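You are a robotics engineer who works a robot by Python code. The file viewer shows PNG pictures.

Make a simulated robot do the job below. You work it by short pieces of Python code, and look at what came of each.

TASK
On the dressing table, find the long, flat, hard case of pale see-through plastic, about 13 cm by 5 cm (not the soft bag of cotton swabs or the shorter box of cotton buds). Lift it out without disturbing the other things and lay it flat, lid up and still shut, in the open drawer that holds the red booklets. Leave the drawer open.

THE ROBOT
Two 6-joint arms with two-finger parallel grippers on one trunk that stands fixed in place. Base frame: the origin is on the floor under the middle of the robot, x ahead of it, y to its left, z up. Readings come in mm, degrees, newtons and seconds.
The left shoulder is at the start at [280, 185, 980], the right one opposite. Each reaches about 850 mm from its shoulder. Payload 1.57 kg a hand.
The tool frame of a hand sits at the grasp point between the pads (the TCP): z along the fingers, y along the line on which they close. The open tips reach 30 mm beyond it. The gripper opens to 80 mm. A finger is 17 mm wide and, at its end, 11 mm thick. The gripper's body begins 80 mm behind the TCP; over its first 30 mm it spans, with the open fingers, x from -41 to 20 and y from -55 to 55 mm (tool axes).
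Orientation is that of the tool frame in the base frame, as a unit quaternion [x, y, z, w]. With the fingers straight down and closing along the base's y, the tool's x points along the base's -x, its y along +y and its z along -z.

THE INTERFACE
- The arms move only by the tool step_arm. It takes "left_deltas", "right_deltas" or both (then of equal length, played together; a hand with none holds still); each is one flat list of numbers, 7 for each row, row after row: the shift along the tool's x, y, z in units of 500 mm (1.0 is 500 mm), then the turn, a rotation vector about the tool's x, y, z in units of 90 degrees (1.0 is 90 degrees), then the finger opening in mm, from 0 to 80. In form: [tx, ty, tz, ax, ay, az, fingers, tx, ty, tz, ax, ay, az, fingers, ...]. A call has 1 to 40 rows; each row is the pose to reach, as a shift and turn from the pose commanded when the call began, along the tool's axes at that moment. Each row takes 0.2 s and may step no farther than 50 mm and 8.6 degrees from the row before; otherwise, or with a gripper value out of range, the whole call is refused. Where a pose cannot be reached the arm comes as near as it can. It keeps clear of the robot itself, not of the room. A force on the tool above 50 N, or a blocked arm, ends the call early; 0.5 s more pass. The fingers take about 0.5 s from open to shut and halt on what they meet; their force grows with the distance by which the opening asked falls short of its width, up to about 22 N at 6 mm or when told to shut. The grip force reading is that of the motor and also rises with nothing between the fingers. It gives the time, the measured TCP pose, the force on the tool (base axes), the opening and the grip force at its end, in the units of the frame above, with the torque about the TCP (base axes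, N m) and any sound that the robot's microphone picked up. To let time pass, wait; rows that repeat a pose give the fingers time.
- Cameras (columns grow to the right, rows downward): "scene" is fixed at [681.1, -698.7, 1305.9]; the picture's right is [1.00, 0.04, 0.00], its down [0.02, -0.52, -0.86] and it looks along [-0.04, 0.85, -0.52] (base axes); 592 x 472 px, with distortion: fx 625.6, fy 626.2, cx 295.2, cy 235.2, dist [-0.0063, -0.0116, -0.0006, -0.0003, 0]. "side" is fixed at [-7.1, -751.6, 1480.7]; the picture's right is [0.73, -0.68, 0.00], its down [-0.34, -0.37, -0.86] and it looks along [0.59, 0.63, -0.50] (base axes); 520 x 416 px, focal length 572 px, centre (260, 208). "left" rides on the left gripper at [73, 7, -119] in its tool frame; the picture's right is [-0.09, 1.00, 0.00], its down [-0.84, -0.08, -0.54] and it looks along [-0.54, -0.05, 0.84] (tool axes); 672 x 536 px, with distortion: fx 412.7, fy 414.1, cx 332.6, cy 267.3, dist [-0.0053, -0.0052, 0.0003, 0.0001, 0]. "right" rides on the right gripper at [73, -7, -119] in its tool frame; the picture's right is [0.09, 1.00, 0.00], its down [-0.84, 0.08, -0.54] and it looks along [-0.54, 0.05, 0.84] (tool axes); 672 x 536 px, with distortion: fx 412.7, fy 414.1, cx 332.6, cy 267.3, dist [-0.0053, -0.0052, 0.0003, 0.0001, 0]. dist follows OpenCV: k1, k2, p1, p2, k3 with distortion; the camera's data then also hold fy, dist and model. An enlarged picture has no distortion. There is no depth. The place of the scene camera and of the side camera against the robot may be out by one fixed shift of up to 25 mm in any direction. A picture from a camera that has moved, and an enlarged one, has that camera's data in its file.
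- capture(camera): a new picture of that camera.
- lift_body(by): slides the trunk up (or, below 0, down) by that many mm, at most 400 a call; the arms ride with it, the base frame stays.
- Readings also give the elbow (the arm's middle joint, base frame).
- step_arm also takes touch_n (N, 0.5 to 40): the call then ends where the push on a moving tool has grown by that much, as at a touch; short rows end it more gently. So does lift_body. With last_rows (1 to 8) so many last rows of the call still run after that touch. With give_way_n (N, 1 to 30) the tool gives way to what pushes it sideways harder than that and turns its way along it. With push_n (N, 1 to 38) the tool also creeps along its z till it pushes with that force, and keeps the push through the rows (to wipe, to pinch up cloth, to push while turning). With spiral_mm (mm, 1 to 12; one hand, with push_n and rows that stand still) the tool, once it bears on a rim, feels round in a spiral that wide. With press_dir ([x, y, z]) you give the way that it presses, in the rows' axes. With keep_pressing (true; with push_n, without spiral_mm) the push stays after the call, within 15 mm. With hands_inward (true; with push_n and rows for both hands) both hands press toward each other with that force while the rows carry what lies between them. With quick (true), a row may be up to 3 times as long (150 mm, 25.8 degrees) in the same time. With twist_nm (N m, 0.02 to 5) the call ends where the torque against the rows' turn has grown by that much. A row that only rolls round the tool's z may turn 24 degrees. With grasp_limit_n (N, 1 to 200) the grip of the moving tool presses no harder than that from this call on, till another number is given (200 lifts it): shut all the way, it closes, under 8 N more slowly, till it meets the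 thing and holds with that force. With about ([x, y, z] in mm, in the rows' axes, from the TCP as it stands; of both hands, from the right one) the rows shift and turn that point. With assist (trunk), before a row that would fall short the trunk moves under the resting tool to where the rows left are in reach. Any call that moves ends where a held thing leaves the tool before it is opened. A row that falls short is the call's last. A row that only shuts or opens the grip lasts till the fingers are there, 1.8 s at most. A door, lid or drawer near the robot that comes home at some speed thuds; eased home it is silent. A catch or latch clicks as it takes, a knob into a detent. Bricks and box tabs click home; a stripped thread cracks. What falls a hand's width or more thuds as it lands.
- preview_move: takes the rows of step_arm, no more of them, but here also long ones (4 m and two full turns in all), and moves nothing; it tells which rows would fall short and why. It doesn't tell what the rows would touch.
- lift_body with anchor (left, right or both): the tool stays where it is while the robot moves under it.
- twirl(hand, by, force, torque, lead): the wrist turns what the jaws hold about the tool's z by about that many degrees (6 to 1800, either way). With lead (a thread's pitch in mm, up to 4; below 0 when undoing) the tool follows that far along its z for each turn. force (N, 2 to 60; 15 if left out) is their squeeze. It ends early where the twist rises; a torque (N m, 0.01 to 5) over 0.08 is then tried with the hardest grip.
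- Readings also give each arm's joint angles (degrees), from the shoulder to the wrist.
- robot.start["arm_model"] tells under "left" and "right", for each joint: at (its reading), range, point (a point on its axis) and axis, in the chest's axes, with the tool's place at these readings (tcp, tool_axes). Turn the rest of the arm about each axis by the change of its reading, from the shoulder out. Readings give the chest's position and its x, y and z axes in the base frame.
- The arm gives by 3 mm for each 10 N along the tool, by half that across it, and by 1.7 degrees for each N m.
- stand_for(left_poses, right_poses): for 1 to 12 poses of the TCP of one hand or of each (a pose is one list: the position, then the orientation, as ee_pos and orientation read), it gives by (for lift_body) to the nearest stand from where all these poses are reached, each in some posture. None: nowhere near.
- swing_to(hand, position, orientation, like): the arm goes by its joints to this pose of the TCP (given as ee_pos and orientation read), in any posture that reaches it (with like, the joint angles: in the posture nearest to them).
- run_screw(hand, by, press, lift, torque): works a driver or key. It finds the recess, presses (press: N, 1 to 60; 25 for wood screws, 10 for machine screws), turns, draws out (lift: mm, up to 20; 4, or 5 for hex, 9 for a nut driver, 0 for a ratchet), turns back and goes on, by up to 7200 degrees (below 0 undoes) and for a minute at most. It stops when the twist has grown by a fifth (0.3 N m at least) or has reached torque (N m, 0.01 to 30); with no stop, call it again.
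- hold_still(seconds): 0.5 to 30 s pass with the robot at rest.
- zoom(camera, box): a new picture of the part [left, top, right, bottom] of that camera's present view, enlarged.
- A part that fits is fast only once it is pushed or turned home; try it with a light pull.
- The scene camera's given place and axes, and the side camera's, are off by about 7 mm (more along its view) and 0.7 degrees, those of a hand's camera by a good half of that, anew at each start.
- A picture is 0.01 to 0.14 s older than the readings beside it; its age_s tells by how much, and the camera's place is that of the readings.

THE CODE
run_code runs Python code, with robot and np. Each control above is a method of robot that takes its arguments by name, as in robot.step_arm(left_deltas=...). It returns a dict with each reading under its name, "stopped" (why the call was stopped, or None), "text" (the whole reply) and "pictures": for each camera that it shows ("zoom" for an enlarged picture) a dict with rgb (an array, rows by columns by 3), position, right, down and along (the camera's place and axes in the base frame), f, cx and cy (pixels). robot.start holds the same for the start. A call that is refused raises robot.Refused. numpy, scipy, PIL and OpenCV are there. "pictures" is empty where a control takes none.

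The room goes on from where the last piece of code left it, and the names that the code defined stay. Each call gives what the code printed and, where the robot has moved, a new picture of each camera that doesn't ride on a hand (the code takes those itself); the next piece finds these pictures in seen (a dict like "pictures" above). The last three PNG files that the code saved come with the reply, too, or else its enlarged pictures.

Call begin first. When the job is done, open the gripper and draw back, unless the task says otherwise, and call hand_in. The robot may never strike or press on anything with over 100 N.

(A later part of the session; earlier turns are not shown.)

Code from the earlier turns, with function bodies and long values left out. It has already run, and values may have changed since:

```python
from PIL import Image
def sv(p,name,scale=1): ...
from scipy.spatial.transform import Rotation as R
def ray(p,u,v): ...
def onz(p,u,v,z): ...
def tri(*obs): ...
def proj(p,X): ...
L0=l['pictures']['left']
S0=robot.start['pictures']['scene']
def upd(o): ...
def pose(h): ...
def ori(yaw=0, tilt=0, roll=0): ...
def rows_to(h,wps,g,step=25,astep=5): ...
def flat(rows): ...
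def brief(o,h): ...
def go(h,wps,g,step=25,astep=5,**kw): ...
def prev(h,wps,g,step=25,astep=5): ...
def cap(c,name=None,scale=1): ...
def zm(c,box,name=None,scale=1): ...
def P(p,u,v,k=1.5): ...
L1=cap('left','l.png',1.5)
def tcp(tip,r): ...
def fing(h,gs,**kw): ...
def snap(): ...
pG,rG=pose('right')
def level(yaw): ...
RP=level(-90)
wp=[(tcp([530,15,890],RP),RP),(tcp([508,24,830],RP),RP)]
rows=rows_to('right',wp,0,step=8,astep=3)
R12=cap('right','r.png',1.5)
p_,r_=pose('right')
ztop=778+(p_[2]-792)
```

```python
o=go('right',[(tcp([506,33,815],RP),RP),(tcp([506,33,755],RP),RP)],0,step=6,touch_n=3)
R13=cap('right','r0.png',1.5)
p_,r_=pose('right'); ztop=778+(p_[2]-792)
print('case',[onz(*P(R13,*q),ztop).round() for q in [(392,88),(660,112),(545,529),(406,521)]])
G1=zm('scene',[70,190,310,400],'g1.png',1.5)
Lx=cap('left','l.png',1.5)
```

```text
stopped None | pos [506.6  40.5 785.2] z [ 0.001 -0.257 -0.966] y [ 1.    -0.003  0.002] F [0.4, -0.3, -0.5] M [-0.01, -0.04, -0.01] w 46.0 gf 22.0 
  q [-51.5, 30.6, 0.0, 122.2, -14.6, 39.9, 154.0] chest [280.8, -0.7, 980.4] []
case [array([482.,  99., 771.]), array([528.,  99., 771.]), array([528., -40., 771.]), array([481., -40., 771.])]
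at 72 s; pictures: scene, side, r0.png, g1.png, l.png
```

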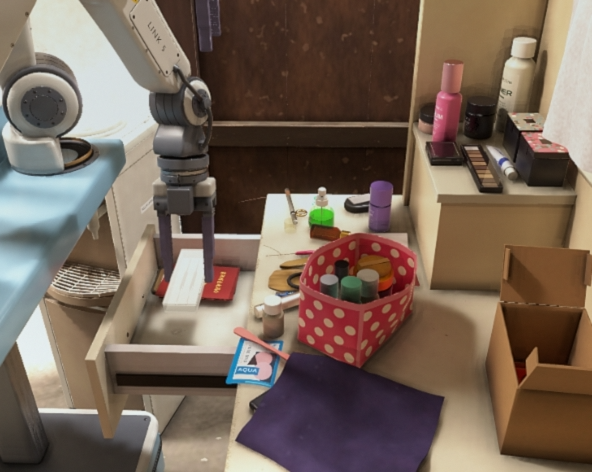

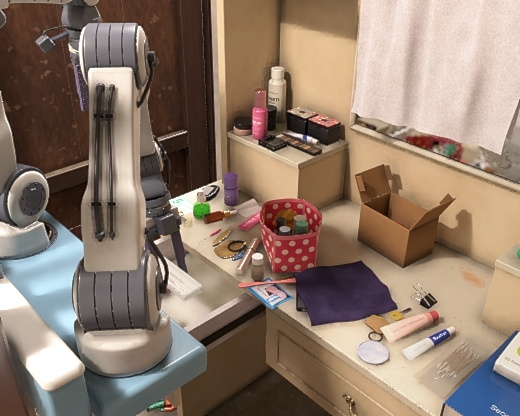

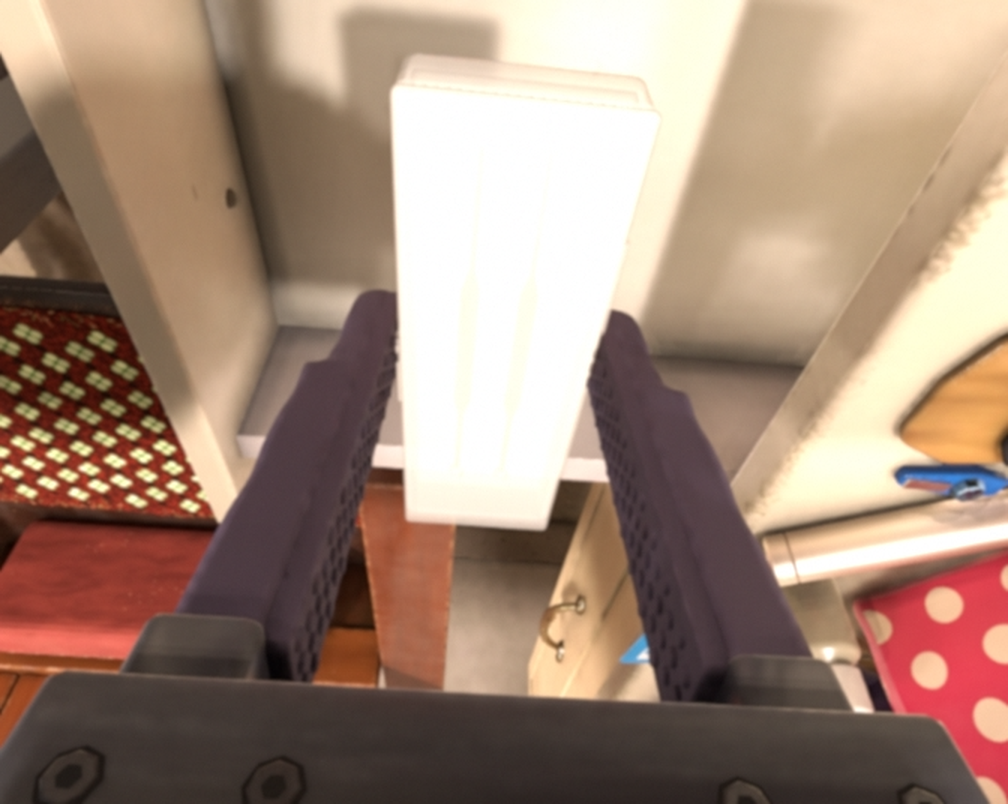

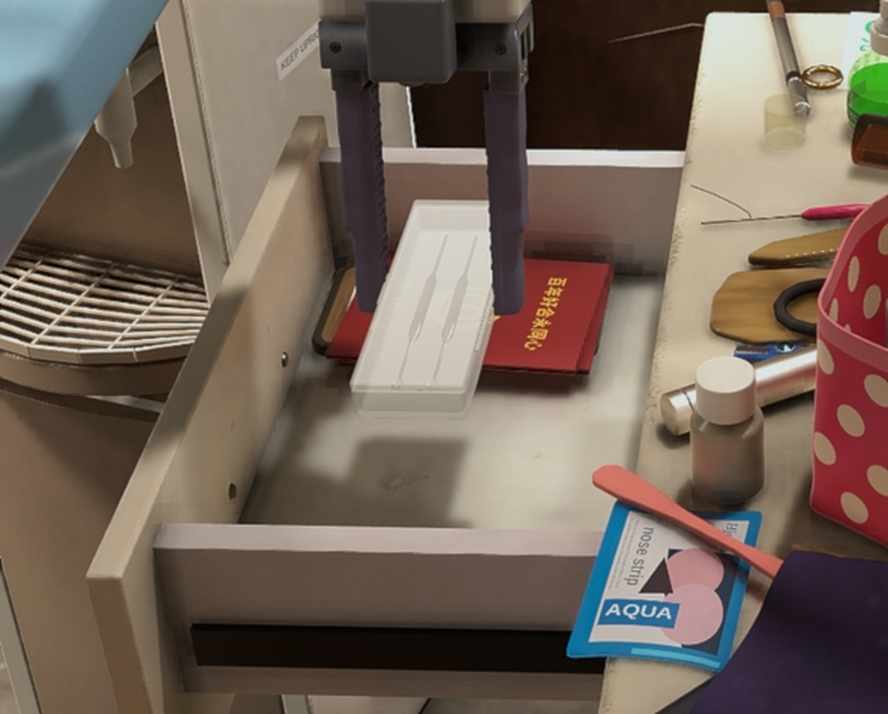

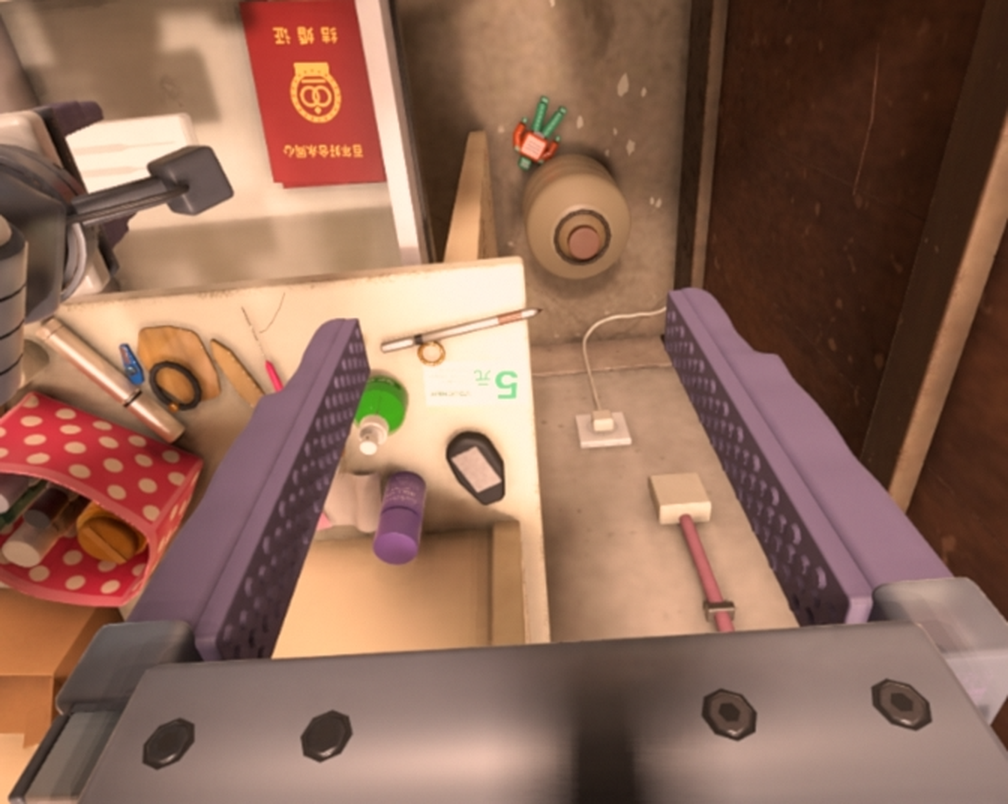

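```python
print('floor corner',tri(P(R12,313,224),P(R13,279,324),P(L1,262,187)),tri(P(R12,313,224),P(R13,279,324)))
print('side top inner',tri(P(R12,280,299),P(R13,238,434),P(L1,222,180)),tri(P(R12,280,299),P(R13,238,434)))
print('book',tri(P(L1,490,344),P(L0,432,102),P(Lx,274,181)),tri(P(L1,488,186),P(Lx,239,2)))
print('case end by left cam',onz(*P(Lx,186,114),755))
prev('right',[(tcp([506,32,655],RP),RP)],0,step=10)
o=go('right',[(tcp([506,32,695],RP),RP)],0,step=5,touch_n=3)
R14=cap('right','r0.png',1.5)
G1=zm('scene',[90,220,280,390],'g1.png',1.5)
Lz=zm('left',[20,0,300,200],'l.png',1.5)
```

```text
floor corner (array([411.4, -53.7, 666.6]), [1.4, 2.7, 1.8]) (array([406.8, -61.5, 656.2]), [1.6, 1.6])
side top inner (array([410.9, -55.1, 729.7]), [0.7, 1.9, 2.2]) (array([407.9, -59.1, 725.3]), [0.7, 0.7])
book (array([549.3, 109.6, 667.2]), [0.6, 0.8, 0.2]) (array([428.9, 119.9, 668.8]), [0.5, 0.5])
case end by left cam [486.93641593  98.44252506 755.        ]
every row is in reach
stopped None | pos [505.6  40.7 723.8] z [ 0.002 -0.257 -0.966] y [1.    0.006 0.001] F [-0.2, 0.1, -0.9] M [-0.02, 0.02, 0.01] w 46.0 gf 22.1 
  q [-51.6, 40.3, 0.0, 122.1, -18.7, 30.6, 158.6] chest [280.8, -0.6, 980.4] []
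at 75 s; pictures: scene, side, r0.png, g1.png, l.png
```

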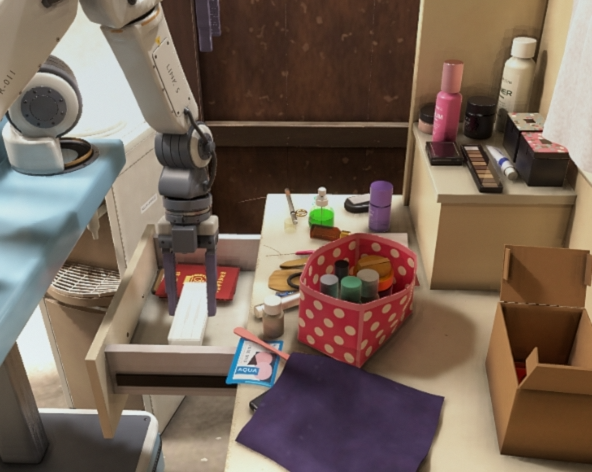

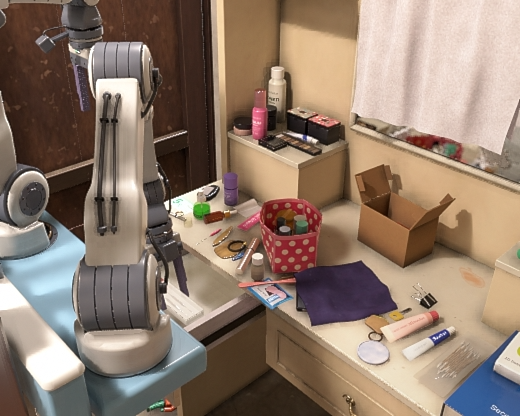

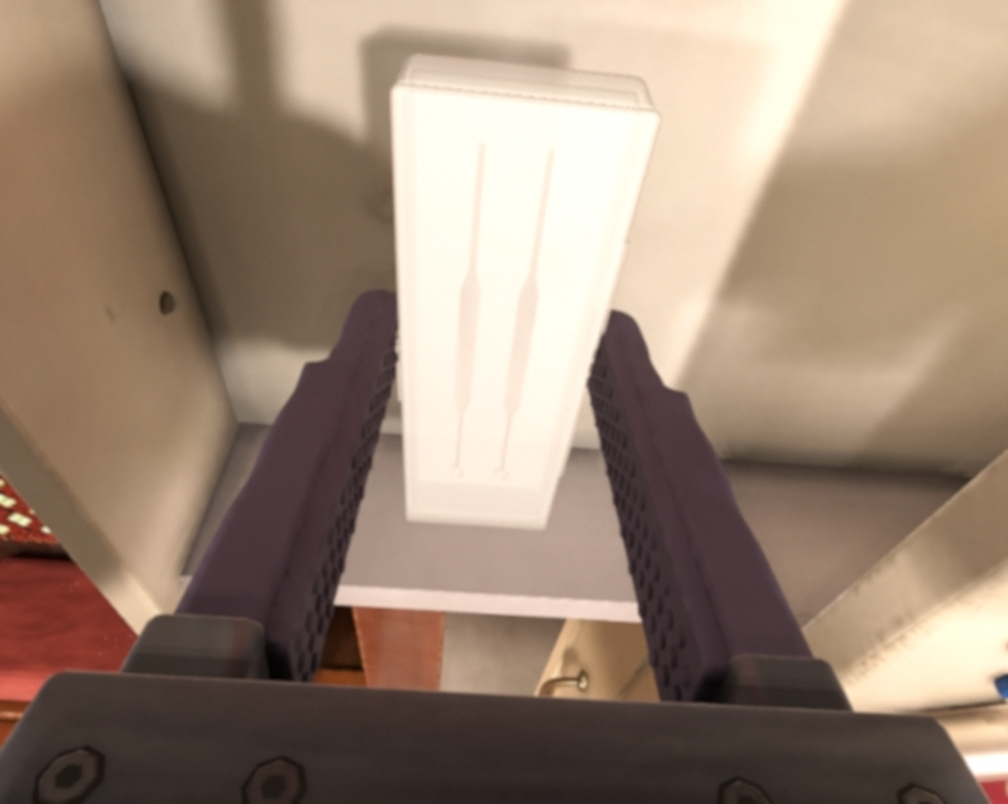

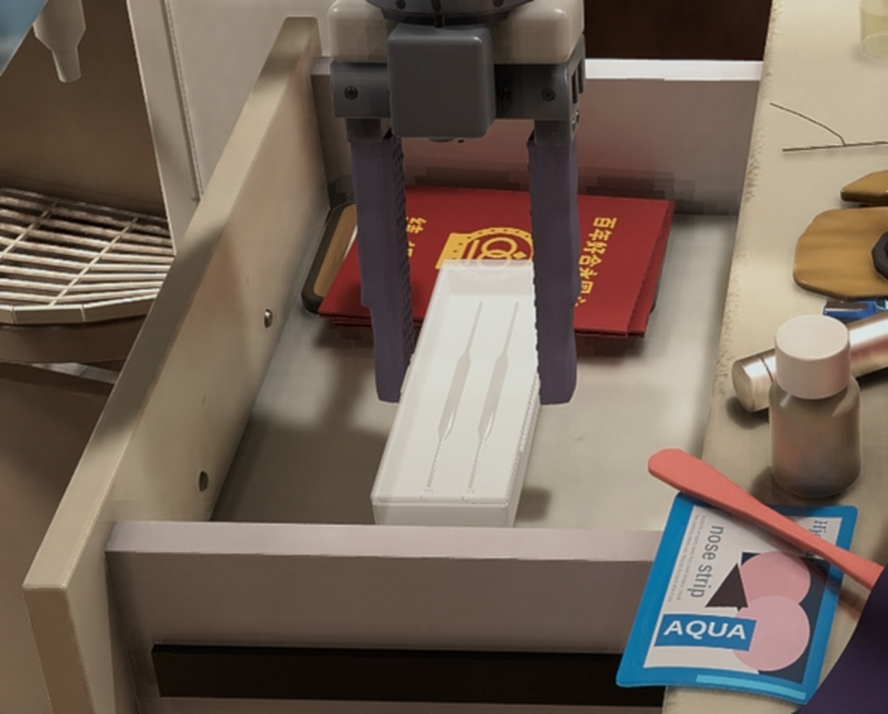

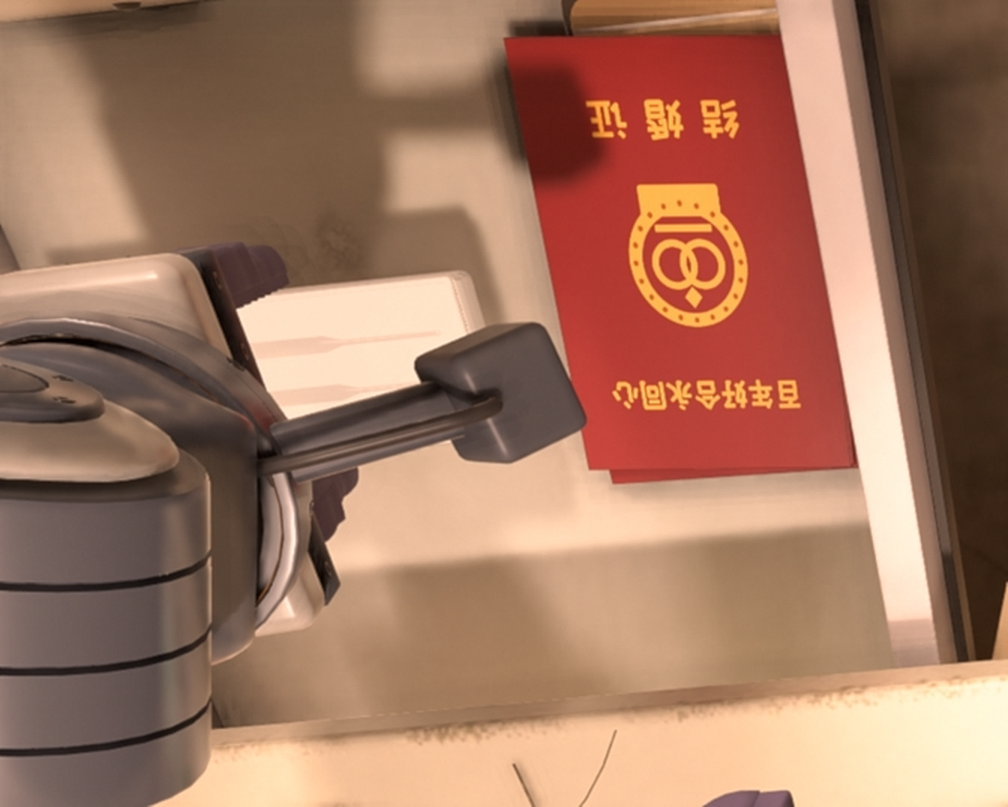

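```python
o=go('right',[(tcp([506,29,672],RP),RP)],0,step=3,touch_n=2.5)
if o['stopped'] is None:
    o=go('right',[(tcp([506,29,642],RP),RP)],0,step=1.0,touch_n=2.5)
p_,r_=pose('right'); print('tip',p_+r_.apply([0,0,30]))
o=upd(robot.hold_still(seconds=1)); brief(o,'right')
R15=cap('right','r0.png',1.5)
G1=zm('scene',[90,220,280,390],'g1.png',1.5)
Lz=zm('left',[20,0,300,200],'l.png',1.5)
```

```text
stopped None | pos [504.9  37.8 700. ] z [ 0.01  -0.257 -0.966] y [ 1.   -0.    0.01] F [-0.6, 0.5, -0.6] M [0.0, -0.02, 0.02] w 46.0 gf 22.3 
  q [-51.4, 43.9, 0.0, 122.2, -21.6, 27.1, 161.9] chest [280.8, -0.7, 980.4] []
stopped stopped in row 19 (right hand): the force on the tool changed by as much as was asked; the commanded pose now lies on the row's line, as far along as the tool got | pos [505.8  37.6 684. ] z [ 0.001 -0.257 -0.966] y [ 1.    -0.003  0.002] F [0.8, -0.9, 1.5] M [0.0, -0.05, -0.01] w 46.0 gf 22.0 
  q [-51.0, 46.8, 0.0, 121.2, -22.2, 25.4, 162.3] chest [280.8, -0.7, 980.4] []
tip [505.83109402  29.89948707 655.00515332]
stopped None | pos [505.8  37.7 684. ] z [ 0.001 -0.257 -0.966] y [ 1.    -0.003  0.002] F [0.8, 0.4, -0.4] M [0.02, -0.01, 0.02] w 46.0 gf 21.2 
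  q [-51.0, 46.8, 0.0, 121.2, -22.2, 25.4, 162.3] chest [280.8, -0.7, 980.4] []
at 82 s; pictures: scene, side, r0.png, g1.png, l.png
```

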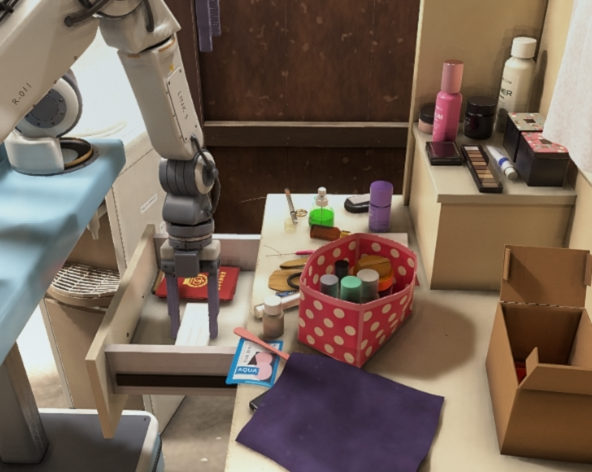

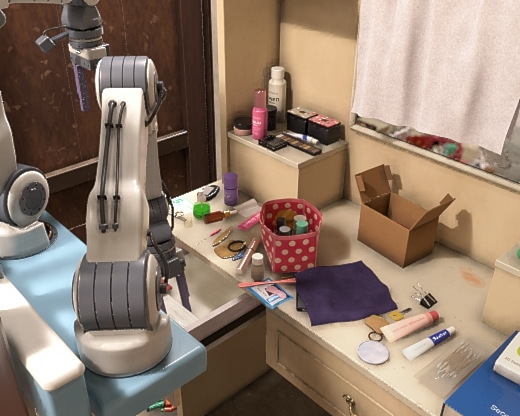

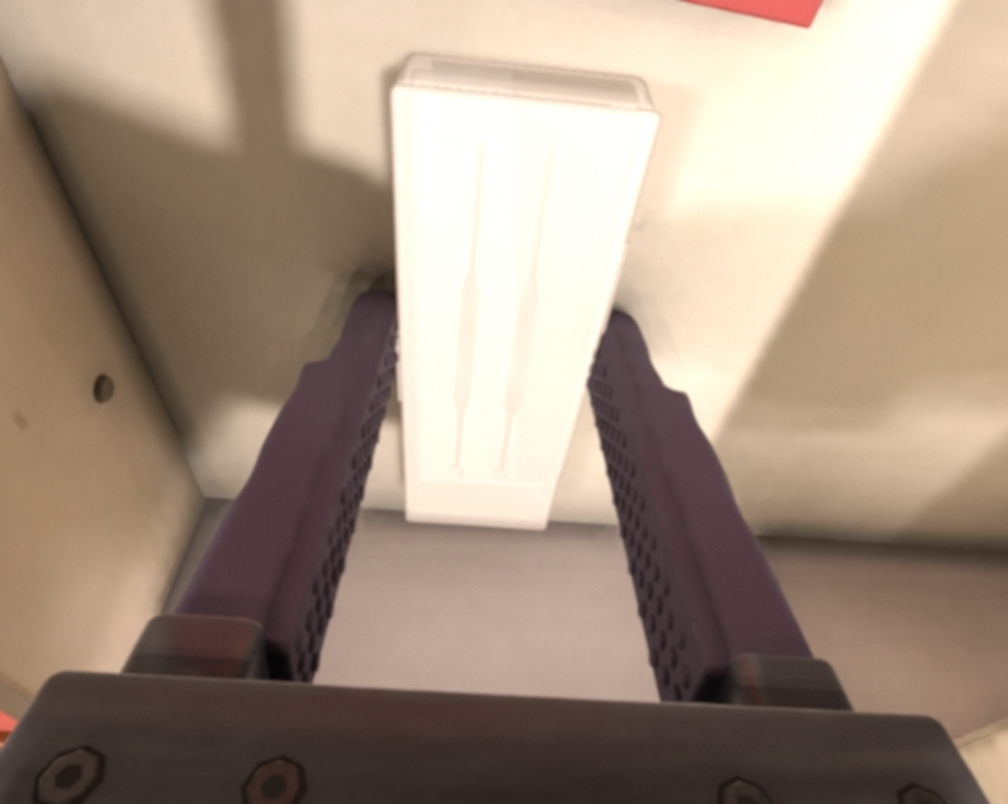

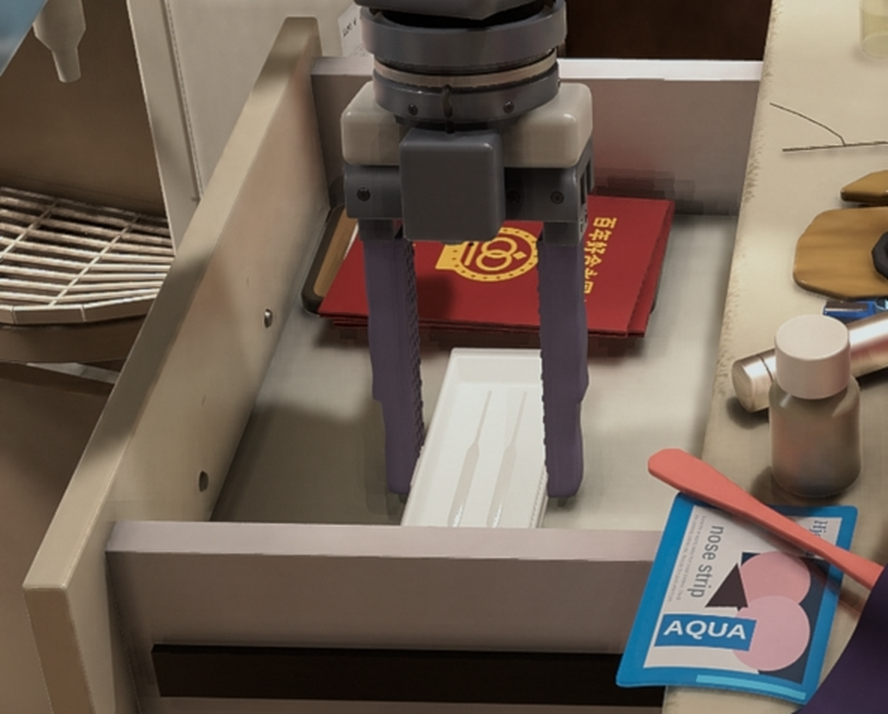

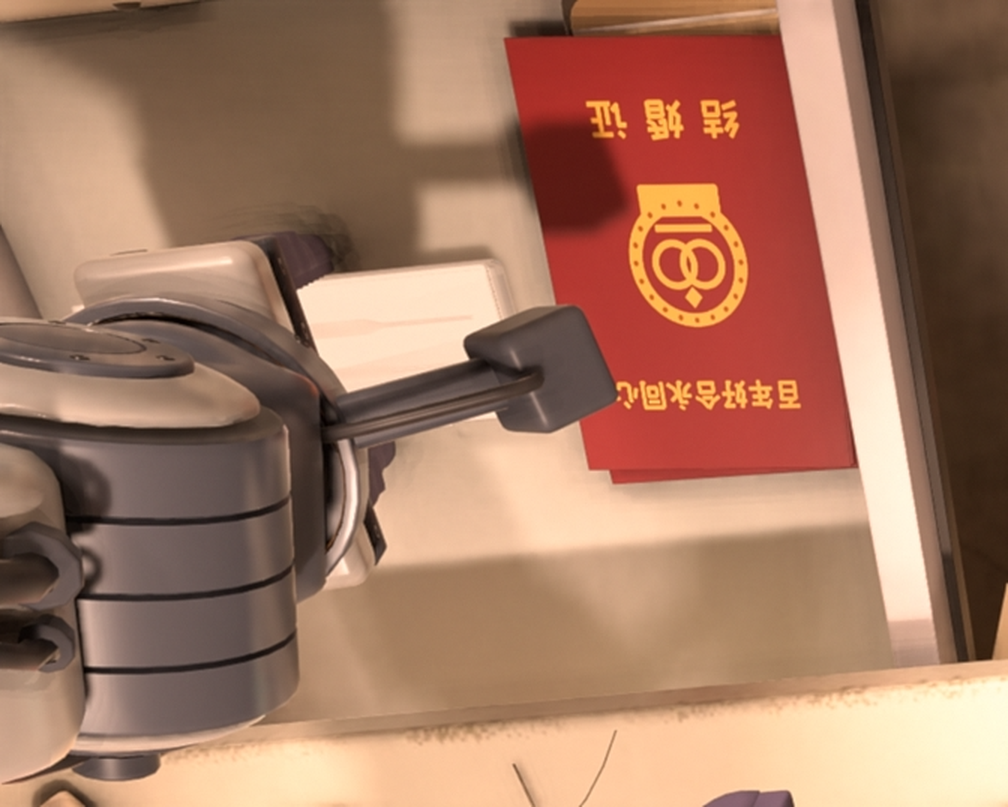

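```python
o=fing('right',[50,56,62,68,68])
R16=cap('right','r0.png',1.5)
p_,r_=pose('right')
o=go('right',[(p_+[0,0,40],r_)],68,step=5,touch_n=4)
if o['stopped'] is None:
    o=go('right',[(p_+[0,0,170],r_)],68,step=12)
R17=cap('right','r.png',1.5)
G1=zm('scene',[90,220,280,390],'g1.png',1.5)
```

```text
stopped None | pos [505.7  34.4 682.9] z [ 0.001 -0.257 -0.966] y [ 1.    -0.003  0.002] F [-0.1, 0.1, -0.2] M [-0.03, 0.0, 0.02] w 67.9 gf 0.0 
  q [-50.9, 46.8, 0.0, 121.3, -22.4, 25.2, 162.3] chest [280.8, -0.7, 980.4] []
stopped None | pos [506.4  36.3 724.3] z [ 0.001 -0.257 -0.966] y [ 1.    -0.003  0.002] F [-0.3, 0.2, 0.2] M [0.02, -0.04, 0.01] w 67.9 gf 0.0 
  q [-50.9, 40.0, 0.0, 122.7, -18.7, 30.3, 158.3] chest [280.8, -0.7, 980.4] []
stopped None | pos [504.3  33.6 851.3] z [ 0.001 -0.257 -0.966] y [ 1.    -0.003  0.002] F [0.9, 0.4, 1.0] M [0.01, 0.01, 0.01] w 67.9 gf 0.1 
  q [-51.0, 20.3, 0.0, 121.3, -12.1, 50.7, 149.7] chest [280.8, -0.6, 980.4] []
at 89 s; pictures: scene, side, r0.png, r.png, g1.png
```

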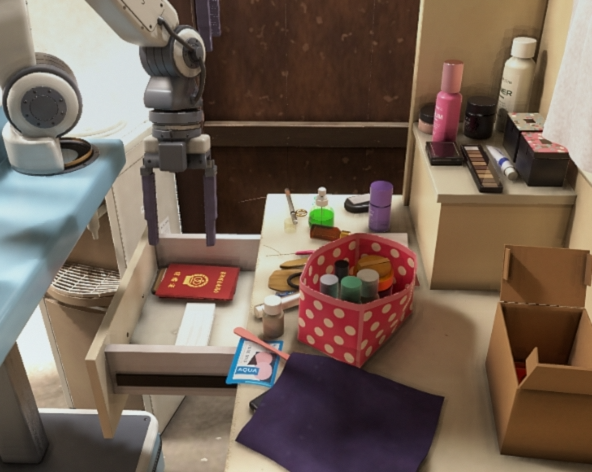

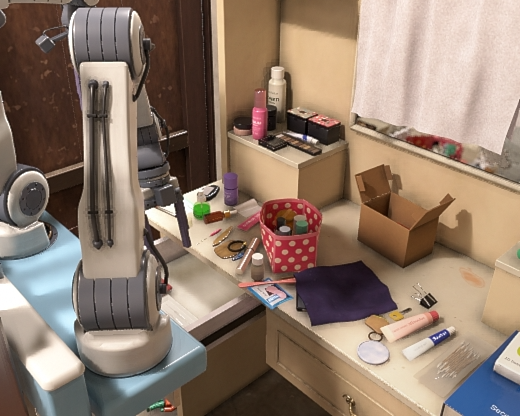

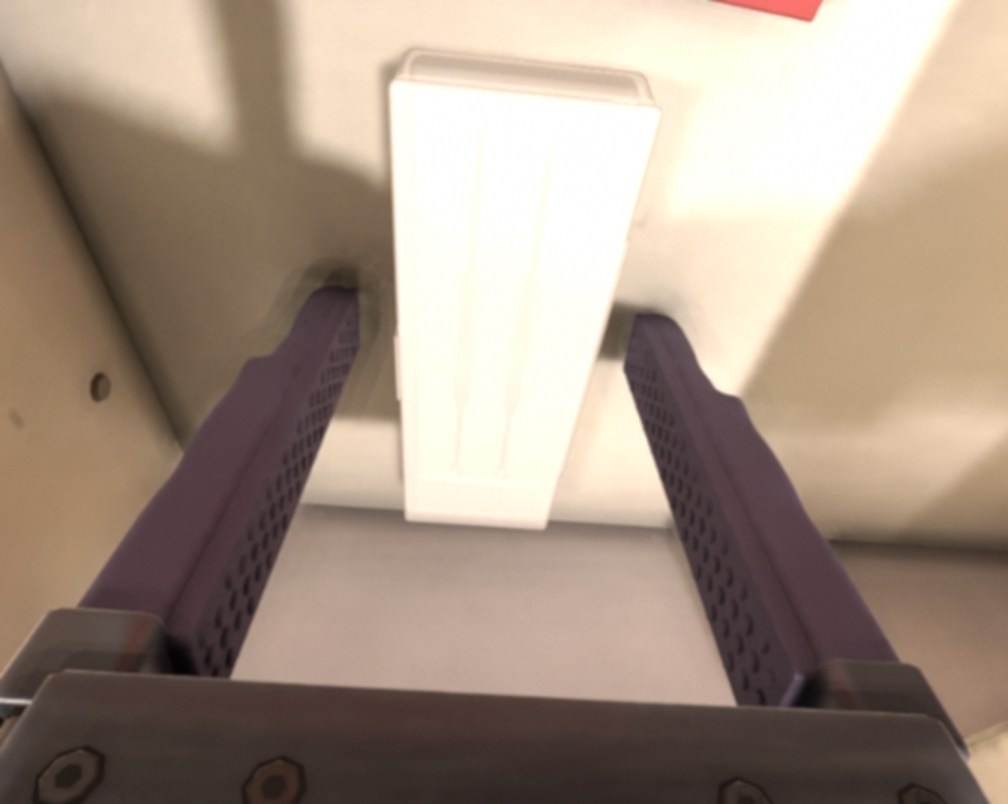

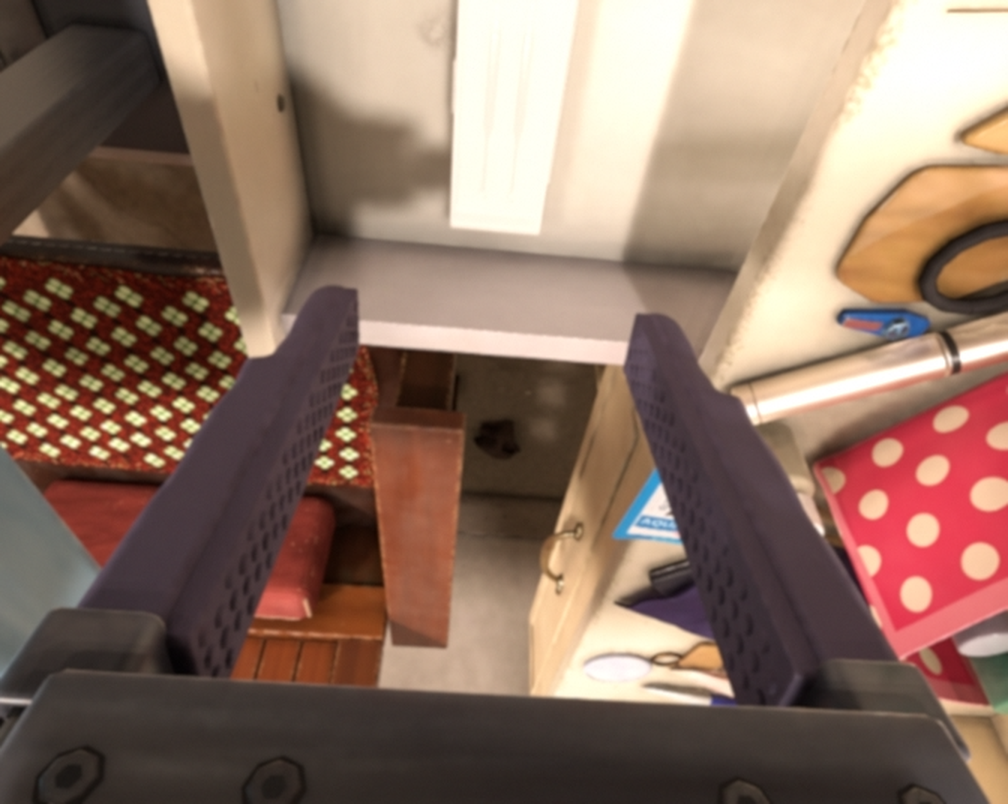

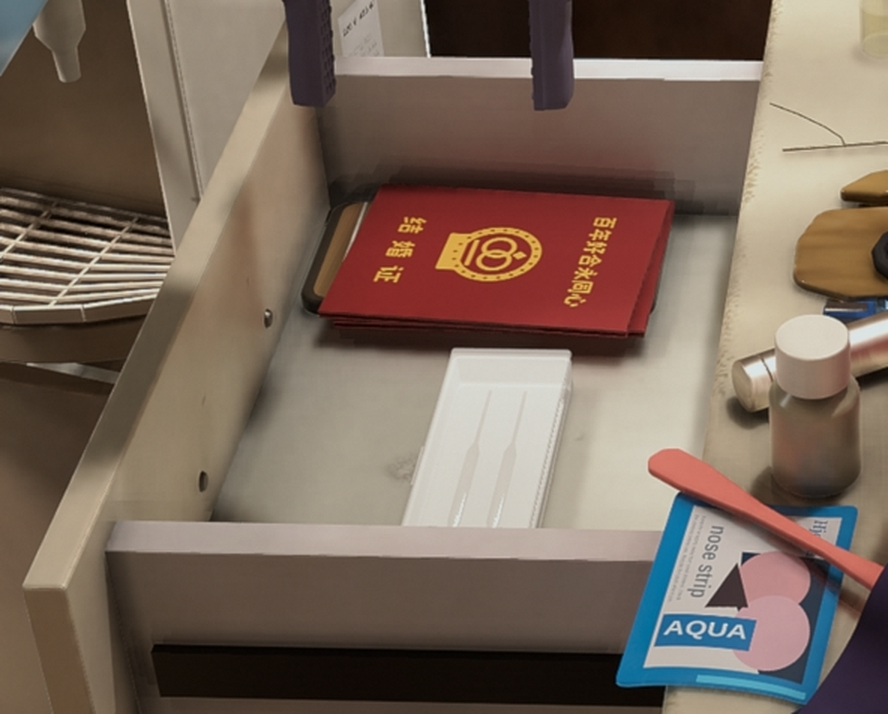

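```python
p_,r_=pose('right')
wp=[(p_+[20,-10,110],r_),([550,-150,1050],ori(-30,5)),([550,-258,1060],ori())]
prev('right',wp,80,step=18,astep=5)
o=go('right',wp,80,step=18,astep=5)
o=upd(robot.hold_still(seconds=2))
S9=cap('scene')
Image.fromarray(np.hstack([S0['rgb'],S9['rgb']])).resize((1776,708),Image.LANCZOS).save('cmp.png')
Lz=zm('left',[30,20,210,164],'l.png',1.5)
G2=zm('side',[130,235,250,331],'g2.png',1.5)
```

```text
every row is in reach
stopped None | pos [ 550.4 -257.9 1062.9] z [ 0.004  0.004 -1.   ] y [-0.004  1.     0.004] F [0.9, 0.3, 0.0] M [0.01, -0.03, 0.01] w 79.8 gf 0.2 
  q [15.2, -8.4, 0.0, 109.8, 0.2, 78.4, -15.5] chest [280.8, -0.7, 980.4] []
at 97 s; pictures: scene, side, cmp.png, l.png, g2.png
```

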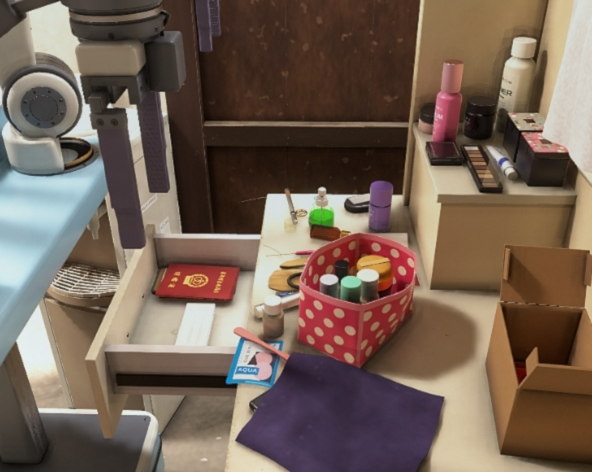

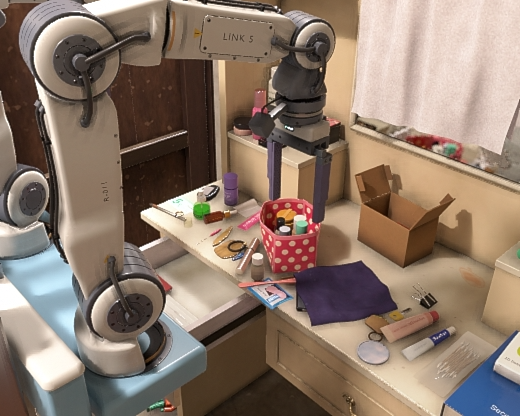

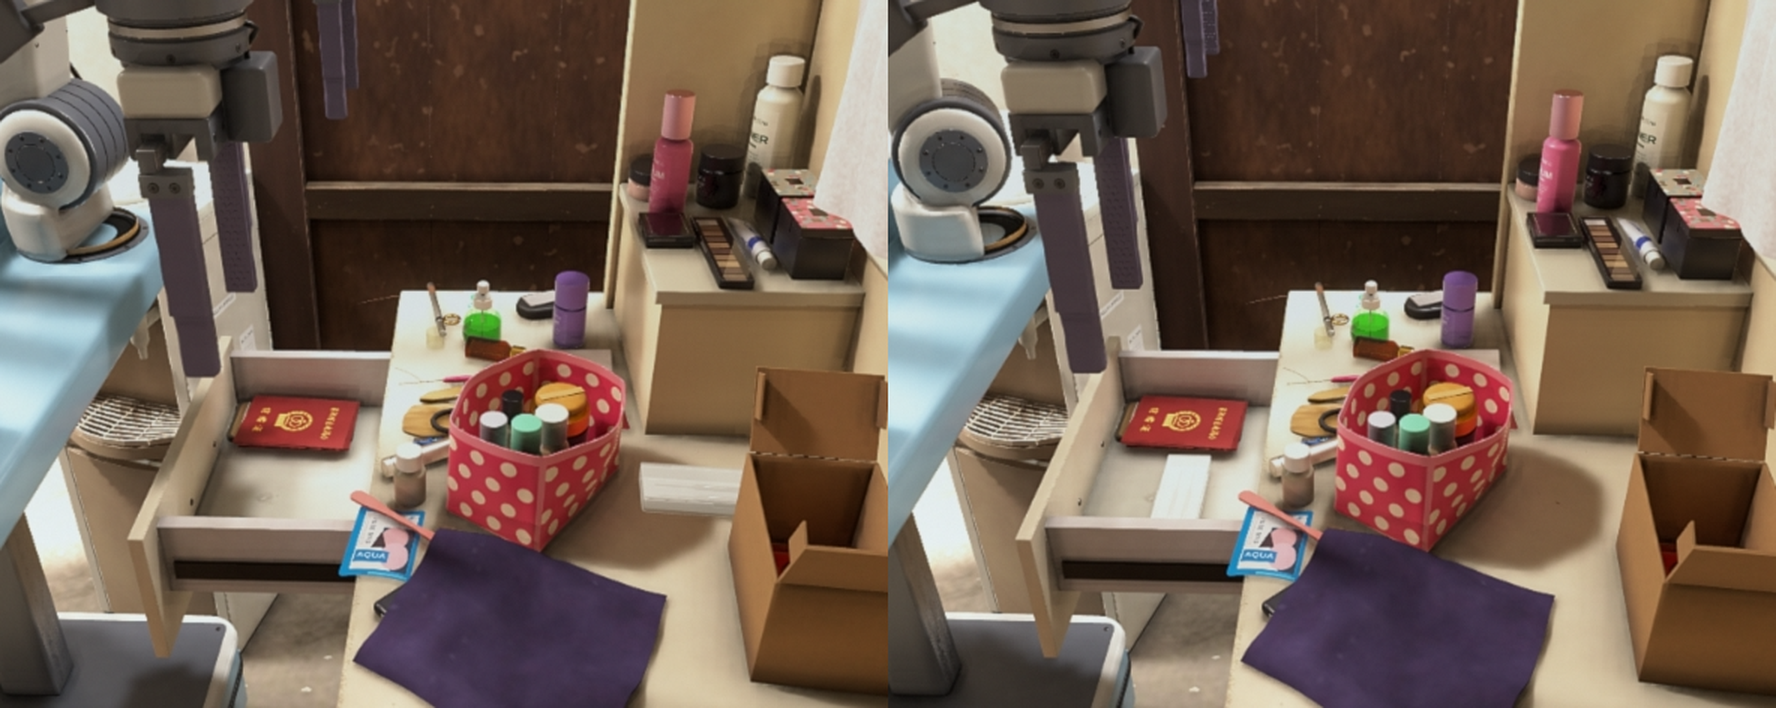

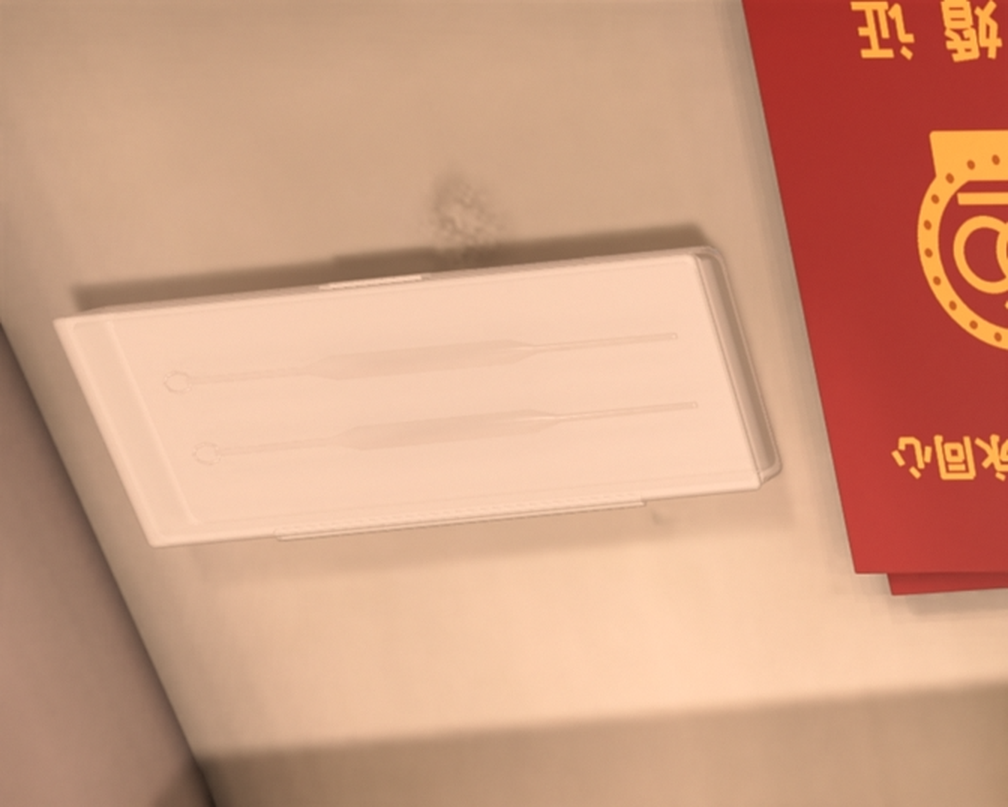

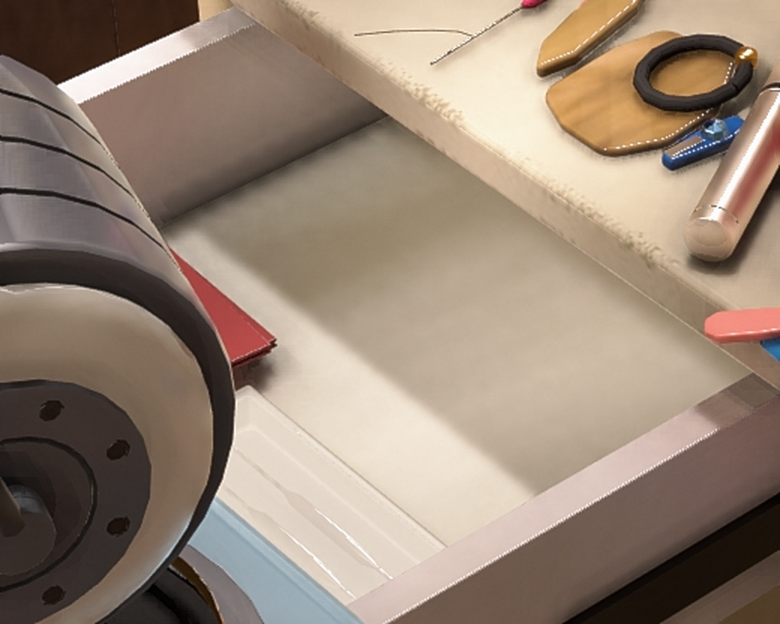

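Request:
hand_in()

```text
Handed in.
```

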